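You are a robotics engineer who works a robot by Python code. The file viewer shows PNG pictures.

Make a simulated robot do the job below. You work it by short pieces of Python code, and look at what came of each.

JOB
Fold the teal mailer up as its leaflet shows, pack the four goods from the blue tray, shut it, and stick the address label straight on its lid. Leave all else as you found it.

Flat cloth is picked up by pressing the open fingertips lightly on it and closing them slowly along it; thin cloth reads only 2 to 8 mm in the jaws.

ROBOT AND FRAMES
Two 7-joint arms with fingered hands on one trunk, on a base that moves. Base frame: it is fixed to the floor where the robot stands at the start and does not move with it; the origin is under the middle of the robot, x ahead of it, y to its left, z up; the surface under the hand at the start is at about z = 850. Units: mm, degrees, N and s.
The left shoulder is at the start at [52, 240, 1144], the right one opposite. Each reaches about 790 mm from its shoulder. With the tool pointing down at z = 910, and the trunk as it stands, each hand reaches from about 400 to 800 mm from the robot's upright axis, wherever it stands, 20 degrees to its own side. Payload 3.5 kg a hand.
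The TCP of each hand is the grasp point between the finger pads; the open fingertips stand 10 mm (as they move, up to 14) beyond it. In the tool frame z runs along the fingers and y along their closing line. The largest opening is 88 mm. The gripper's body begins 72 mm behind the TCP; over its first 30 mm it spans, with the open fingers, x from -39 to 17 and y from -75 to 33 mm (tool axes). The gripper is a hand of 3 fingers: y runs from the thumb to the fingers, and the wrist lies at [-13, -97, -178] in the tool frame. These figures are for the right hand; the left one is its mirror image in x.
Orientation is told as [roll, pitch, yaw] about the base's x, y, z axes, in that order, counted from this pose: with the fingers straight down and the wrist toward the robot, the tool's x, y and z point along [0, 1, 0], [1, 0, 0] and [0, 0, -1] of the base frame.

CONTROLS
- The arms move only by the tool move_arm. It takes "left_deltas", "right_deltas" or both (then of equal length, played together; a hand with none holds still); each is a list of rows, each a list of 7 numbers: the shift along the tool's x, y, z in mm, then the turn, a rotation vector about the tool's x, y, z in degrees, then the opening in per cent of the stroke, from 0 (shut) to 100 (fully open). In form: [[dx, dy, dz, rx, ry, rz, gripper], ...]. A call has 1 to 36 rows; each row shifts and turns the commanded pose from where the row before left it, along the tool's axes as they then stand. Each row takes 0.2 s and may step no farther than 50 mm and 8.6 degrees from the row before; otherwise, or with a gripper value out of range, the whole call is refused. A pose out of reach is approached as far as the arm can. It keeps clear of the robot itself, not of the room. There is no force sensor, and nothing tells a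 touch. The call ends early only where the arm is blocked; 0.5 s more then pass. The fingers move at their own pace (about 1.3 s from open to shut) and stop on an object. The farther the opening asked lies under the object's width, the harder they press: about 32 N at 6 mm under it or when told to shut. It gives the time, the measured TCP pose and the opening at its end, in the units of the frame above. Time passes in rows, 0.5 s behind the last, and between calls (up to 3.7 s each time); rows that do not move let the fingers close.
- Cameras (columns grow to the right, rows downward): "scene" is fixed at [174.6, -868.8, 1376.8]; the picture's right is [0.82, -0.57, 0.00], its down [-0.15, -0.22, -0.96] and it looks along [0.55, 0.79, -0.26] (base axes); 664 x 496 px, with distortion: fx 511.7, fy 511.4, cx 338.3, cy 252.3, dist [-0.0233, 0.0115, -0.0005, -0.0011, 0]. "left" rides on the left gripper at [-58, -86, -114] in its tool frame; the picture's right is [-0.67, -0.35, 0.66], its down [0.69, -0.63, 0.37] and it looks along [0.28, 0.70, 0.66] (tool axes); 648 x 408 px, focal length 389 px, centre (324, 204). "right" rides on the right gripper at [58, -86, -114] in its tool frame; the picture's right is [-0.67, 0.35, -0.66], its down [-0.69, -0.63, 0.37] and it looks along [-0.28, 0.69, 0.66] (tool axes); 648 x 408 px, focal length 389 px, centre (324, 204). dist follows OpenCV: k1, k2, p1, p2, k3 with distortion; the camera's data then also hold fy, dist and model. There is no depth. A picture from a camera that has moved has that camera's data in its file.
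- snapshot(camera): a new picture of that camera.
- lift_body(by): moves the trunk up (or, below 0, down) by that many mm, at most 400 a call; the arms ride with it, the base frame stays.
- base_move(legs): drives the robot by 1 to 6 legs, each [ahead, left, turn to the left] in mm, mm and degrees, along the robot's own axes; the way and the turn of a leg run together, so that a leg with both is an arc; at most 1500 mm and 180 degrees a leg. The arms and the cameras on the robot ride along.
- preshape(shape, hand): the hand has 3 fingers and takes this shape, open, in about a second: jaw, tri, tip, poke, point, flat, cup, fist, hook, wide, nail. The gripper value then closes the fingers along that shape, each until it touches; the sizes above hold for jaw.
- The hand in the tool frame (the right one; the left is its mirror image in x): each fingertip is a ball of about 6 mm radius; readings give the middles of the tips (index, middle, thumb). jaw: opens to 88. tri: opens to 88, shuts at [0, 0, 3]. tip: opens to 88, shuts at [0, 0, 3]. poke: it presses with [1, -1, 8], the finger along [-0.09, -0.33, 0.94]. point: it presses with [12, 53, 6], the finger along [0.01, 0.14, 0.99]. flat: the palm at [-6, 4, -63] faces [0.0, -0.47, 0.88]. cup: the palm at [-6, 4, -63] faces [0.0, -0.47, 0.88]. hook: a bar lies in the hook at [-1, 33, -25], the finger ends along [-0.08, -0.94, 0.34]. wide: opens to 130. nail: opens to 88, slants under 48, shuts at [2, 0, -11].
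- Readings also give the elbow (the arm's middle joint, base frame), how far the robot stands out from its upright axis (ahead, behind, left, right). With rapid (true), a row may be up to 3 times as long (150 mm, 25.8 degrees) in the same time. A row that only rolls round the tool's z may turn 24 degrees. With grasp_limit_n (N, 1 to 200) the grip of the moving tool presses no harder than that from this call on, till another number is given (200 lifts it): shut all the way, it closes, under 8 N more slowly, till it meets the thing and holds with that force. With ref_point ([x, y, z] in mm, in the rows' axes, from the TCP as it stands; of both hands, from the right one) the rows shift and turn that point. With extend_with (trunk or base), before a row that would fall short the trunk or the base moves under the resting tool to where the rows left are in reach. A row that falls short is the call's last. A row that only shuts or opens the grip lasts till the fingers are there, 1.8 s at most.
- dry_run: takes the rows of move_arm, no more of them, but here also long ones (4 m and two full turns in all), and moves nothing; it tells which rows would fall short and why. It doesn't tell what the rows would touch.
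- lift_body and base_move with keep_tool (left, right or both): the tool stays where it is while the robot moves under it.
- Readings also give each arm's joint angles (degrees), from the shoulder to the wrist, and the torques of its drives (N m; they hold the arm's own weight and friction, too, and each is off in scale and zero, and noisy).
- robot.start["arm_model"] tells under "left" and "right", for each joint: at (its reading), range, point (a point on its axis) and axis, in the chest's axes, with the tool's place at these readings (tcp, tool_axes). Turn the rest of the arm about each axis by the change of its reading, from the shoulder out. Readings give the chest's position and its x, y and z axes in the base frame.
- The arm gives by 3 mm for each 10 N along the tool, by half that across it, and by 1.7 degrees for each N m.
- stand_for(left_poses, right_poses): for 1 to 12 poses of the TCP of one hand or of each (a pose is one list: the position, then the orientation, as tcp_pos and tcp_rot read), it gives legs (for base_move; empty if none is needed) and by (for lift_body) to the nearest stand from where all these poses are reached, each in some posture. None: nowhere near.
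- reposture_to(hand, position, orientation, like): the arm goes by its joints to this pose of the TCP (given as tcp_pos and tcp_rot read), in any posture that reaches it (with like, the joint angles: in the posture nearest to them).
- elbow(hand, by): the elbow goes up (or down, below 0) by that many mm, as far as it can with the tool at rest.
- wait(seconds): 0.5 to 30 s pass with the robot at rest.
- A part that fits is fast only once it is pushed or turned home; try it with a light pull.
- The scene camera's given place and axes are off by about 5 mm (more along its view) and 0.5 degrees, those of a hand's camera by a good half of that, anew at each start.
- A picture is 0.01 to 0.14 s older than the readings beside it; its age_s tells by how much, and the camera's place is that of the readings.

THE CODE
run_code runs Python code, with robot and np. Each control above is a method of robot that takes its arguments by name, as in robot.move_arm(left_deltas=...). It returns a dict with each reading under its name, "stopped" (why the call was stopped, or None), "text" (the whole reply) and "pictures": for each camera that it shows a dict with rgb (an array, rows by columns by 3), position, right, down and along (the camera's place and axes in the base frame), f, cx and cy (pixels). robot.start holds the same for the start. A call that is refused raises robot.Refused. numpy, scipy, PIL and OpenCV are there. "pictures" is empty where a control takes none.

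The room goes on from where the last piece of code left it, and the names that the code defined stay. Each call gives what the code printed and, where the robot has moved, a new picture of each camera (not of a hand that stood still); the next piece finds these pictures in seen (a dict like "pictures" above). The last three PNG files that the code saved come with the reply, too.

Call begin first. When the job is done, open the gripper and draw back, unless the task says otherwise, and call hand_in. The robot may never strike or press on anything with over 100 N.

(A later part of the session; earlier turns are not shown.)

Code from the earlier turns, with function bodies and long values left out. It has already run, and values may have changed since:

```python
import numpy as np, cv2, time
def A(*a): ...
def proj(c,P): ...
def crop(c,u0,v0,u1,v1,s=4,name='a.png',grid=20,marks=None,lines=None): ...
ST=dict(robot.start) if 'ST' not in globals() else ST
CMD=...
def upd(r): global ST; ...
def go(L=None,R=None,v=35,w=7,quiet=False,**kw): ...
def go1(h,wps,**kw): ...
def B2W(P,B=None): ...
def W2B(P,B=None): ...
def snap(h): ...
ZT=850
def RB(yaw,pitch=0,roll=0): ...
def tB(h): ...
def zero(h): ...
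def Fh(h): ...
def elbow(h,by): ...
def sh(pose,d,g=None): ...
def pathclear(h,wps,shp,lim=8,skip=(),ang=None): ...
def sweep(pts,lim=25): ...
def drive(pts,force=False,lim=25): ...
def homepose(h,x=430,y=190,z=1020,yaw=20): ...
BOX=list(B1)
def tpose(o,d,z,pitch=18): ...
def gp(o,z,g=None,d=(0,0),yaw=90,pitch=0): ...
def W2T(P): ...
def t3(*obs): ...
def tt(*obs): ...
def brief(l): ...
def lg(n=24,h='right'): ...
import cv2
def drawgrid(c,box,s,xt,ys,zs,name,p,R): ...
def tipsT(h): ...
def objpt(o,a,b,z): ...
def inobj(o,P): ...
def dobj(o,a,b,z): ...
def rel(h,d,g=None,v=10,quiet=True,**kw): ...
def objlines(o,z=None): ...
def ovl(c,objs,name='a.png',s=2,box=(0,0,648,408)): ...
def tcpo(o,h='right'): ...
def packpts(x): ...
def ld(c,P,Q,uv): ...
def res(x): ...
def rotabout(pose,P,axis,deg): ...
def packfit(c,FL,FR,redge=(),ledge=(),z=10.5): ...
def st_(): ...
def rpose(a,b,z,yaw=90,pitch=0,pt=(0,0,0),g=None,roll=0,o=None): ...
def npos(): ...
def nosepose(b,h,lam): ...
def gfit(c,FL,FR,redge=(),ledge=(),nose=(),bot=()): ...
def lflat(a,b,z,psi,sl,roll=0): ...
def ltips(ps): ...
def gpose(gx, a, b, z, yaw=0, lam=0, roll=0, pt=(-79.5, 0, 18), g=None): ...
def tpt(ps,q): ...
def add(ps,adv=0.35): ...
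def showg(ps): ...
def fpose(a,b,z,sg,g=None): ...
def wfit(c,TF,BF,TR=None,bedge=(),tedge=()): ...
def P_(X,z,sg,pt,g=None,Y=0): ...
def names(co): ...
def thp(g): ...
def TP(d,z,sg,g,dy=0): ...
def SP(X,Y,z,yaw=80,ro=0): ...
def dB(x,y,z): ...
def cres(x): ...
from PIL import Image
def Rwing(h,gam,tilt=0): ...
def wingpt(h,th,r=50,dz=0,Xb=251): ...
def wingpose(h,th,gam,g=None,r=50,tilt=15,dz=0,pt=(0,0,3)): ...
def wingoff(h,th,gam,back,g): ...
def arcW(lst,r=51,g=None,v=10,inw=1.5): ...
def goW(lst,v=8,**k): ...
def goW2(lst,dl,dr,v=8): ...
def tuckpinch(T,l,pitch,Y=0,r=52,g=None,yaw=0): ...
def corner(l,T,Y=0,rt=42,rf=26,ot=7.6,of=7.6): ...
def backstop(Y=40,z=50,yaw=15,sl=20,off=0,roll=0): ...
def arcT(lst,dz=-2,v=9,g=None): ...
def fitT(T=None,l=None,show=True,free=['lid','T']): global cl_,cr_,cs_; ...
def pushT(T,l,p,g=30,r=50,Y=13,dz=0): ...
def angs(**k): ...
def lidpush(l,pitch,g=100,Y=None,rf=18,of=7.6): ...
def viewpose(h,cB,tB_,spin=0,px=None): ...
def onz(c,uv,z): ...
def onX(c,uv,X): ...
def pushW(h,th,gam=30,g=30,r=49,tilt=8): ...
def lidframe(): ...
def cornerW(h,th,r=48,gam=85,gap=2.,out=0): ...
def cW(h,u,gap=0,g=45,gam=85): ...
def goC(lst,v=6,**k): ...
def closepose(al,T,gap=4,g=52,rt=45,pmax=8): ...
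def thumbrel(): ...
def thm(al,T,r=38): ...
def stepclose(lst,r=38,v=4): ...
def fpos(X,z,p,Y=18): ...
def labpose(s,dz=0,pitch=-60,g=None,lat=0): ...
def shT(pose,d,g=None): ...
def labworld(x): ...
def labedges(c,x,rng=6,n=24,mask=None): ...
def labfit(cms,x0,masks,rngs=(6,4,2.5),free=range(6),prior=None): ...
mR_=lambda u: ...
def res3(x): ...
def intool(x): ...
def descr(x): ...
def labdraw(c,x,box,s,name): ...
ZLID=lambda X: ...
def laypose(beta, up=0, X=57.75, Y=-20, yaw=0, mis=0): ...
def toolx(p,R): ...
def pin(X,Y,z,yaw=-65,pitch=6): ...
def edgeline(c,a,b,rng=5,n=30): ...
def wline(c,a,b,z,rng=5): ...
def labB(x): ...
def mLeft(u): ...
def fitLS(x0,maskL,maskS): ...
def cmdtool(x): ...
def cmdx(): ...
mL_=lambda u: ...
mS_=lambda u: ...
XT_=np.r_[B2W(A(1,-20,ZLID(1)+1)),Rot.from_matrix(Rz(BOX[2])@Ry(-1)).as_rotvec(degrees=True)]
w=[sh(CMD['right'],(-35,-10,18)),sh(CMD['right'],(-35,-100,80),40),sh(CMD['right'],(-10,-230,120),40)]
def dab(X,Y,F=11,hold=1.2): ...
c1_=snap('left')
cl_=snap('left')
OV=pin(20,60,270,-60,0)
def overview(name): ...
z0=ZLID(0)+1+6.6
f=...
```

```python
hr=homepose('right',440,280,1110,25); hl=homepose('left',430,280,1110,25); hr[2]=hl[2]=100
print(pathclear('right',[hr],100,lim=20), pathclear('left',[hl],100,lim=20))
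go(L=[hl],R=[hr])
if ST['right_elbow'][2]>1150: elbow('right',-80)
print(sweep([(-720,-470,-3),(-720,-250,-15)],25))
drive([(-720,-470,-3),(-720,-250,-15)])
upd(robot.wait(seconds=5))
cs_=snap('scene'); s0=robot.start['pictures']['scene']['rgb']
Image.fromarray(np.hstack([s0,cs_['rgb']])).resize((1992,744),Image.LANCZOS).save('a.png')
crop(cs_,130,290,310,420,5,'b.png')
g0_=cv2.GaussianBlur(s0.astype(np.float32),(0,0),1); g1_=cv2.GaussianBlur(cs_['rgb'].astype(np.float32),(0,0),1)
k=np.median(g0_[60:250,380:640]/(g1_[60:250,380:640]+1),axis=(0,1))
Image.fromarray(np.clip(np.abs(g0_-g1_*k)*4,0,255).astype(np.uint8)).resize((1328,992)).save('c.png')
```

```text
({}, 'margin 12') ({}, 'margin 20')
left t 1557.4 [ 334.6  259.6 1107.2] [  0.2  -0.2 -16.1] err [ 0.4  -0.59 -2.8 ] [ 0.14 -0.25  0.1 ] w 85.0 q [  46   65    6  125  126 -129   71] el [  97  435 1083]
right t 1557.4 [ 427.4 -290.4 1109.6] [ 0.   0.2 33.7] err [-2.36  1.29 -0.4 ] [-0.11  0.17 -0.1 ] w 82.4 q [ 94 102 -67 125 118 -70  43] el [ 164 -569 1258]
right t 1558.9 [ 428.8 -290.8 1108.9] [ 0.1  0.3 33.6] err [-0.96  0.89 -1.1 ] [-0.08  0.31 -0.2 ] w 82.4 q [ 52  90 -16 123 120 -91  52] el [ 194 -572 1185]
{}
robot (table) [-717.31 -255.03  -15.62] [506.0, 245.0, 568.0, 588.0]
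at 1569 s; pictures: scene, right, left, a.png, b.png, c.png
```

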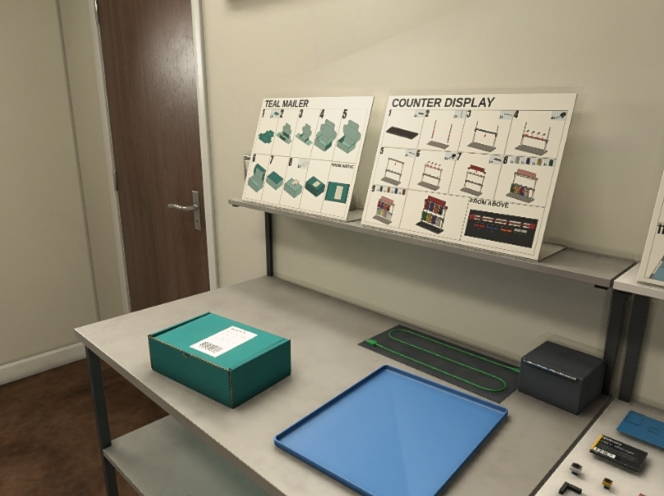

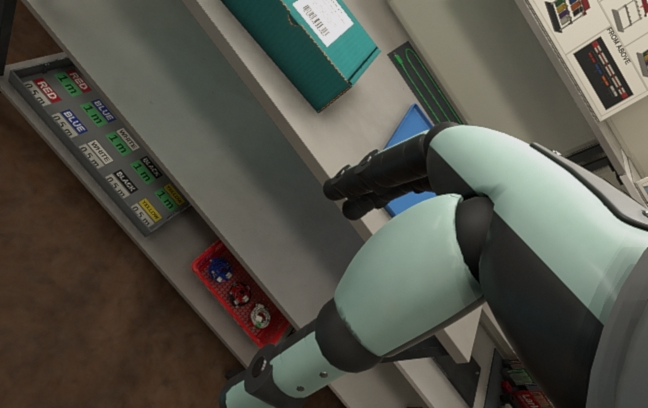

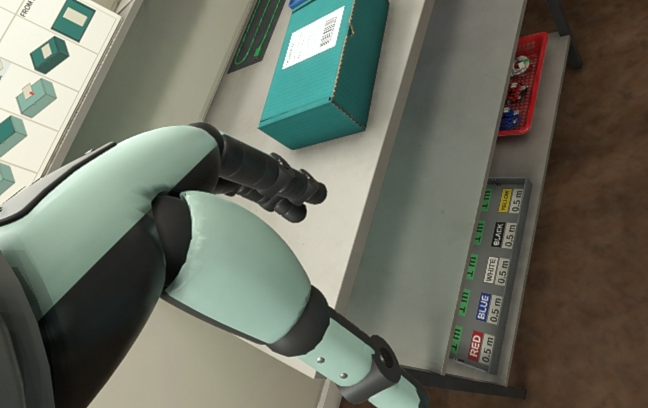

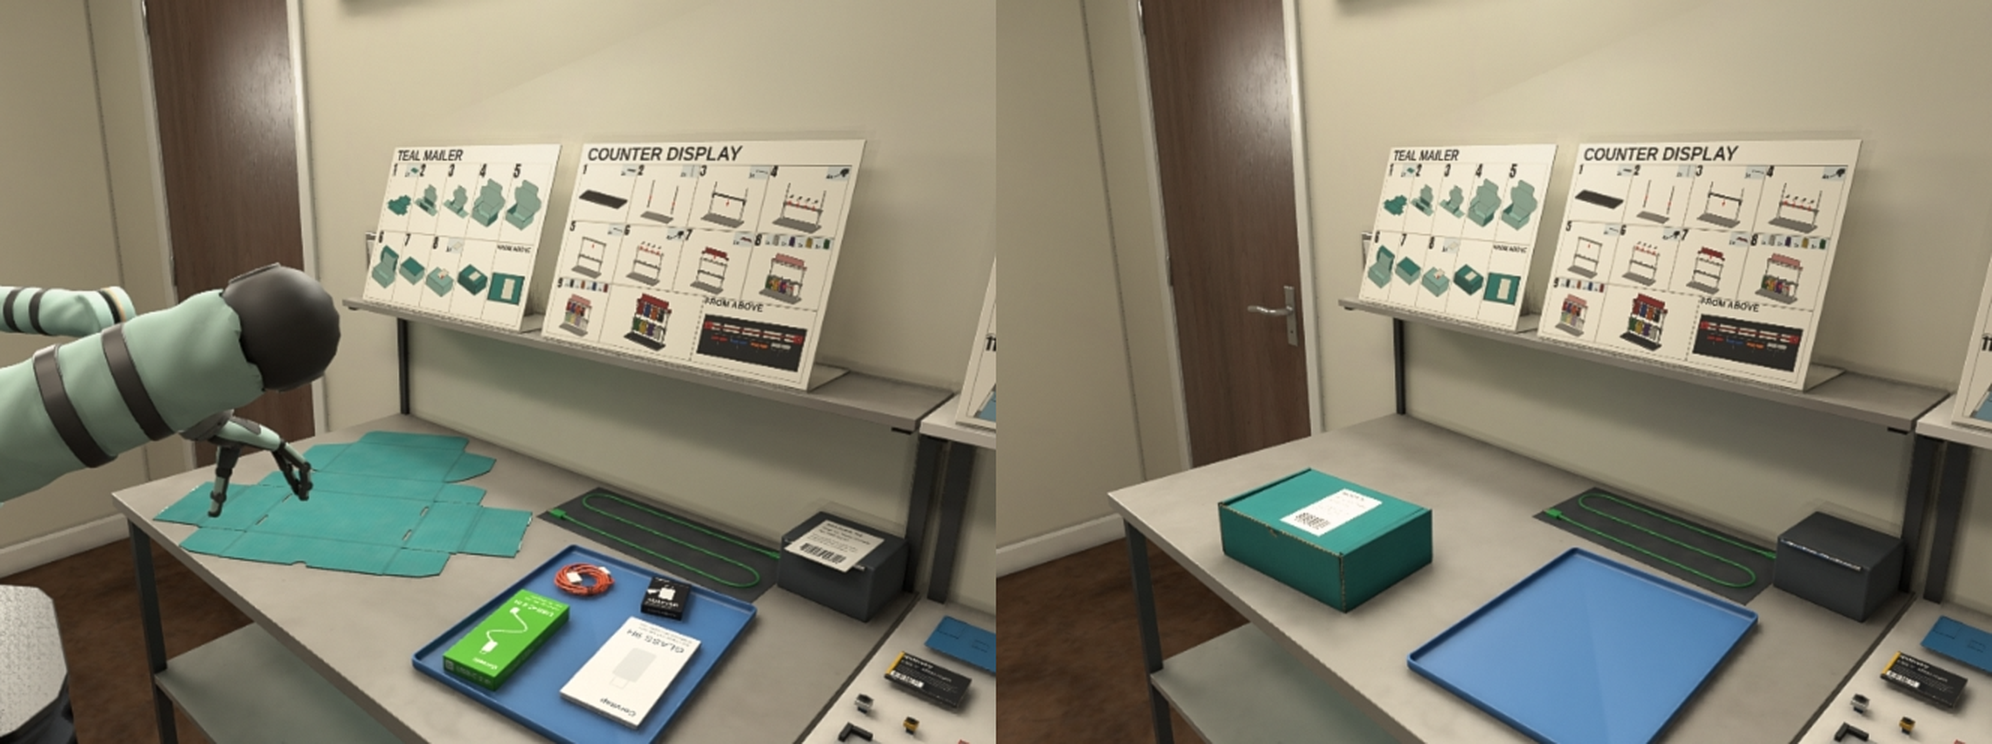

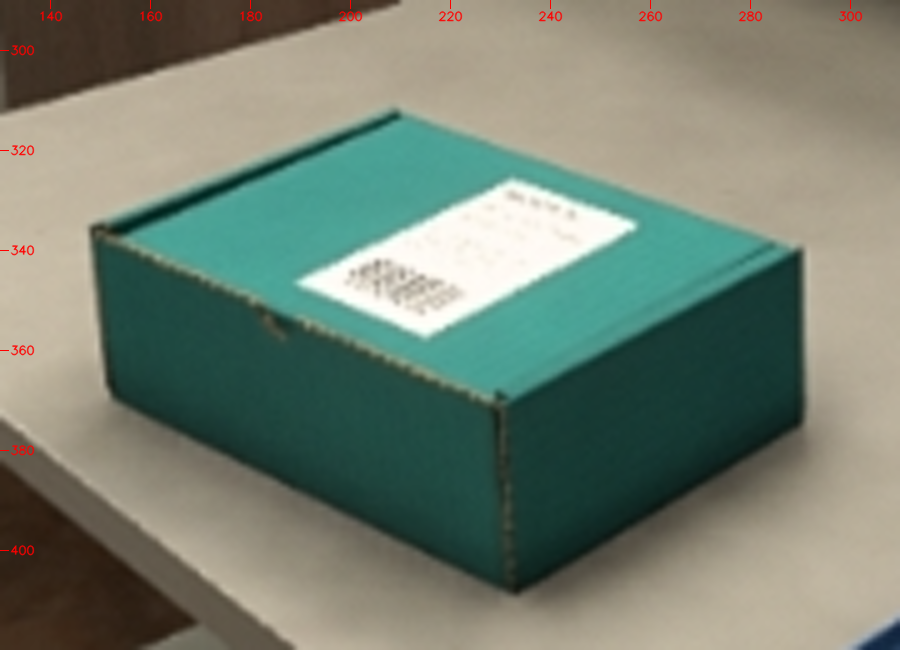

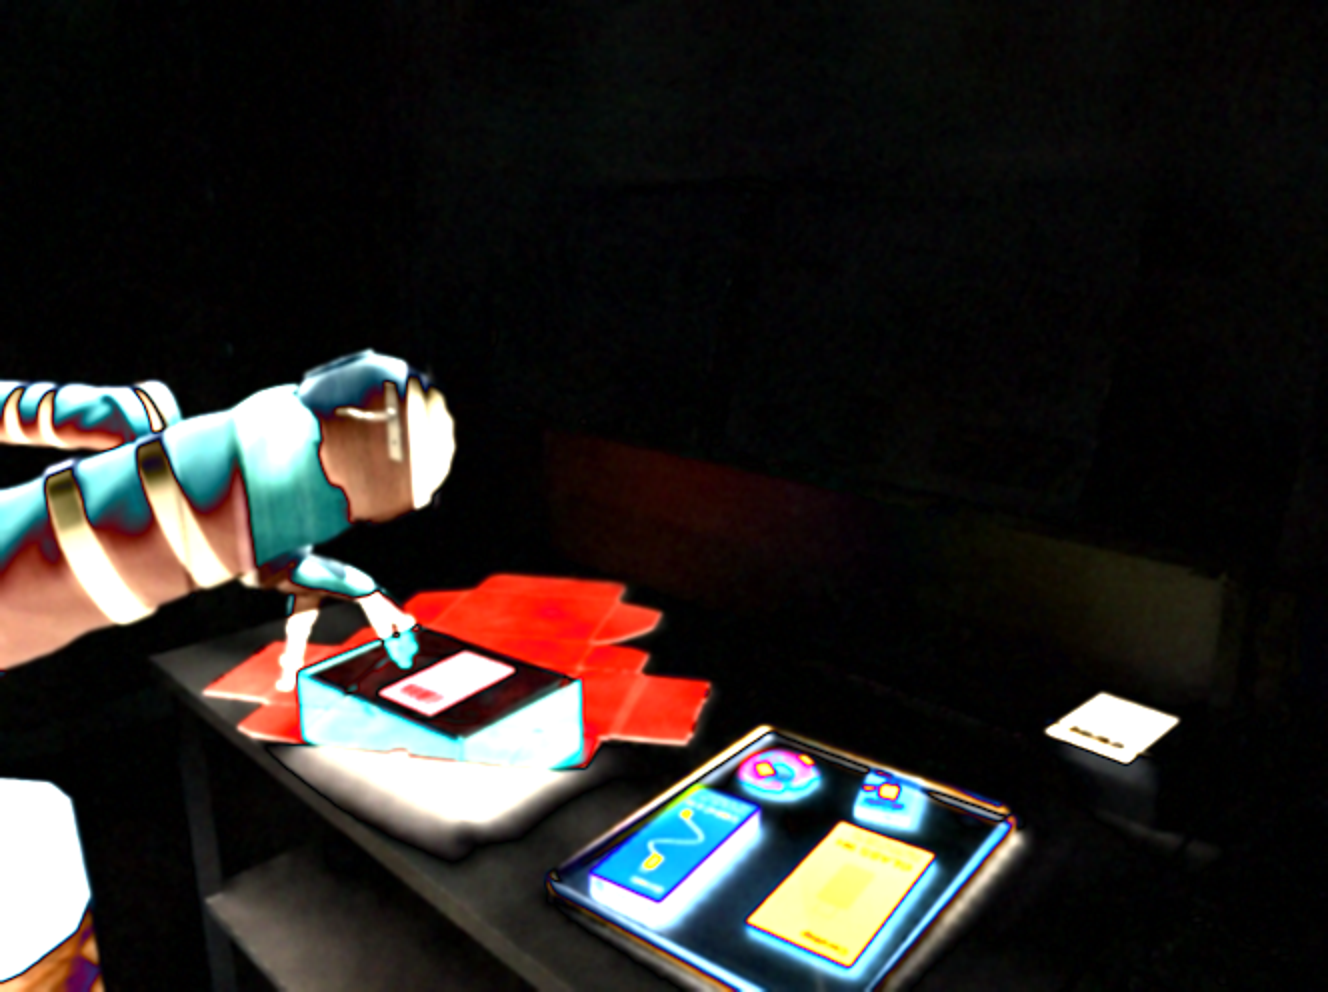

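Request:
hand_in()

```text
Handed in.
```

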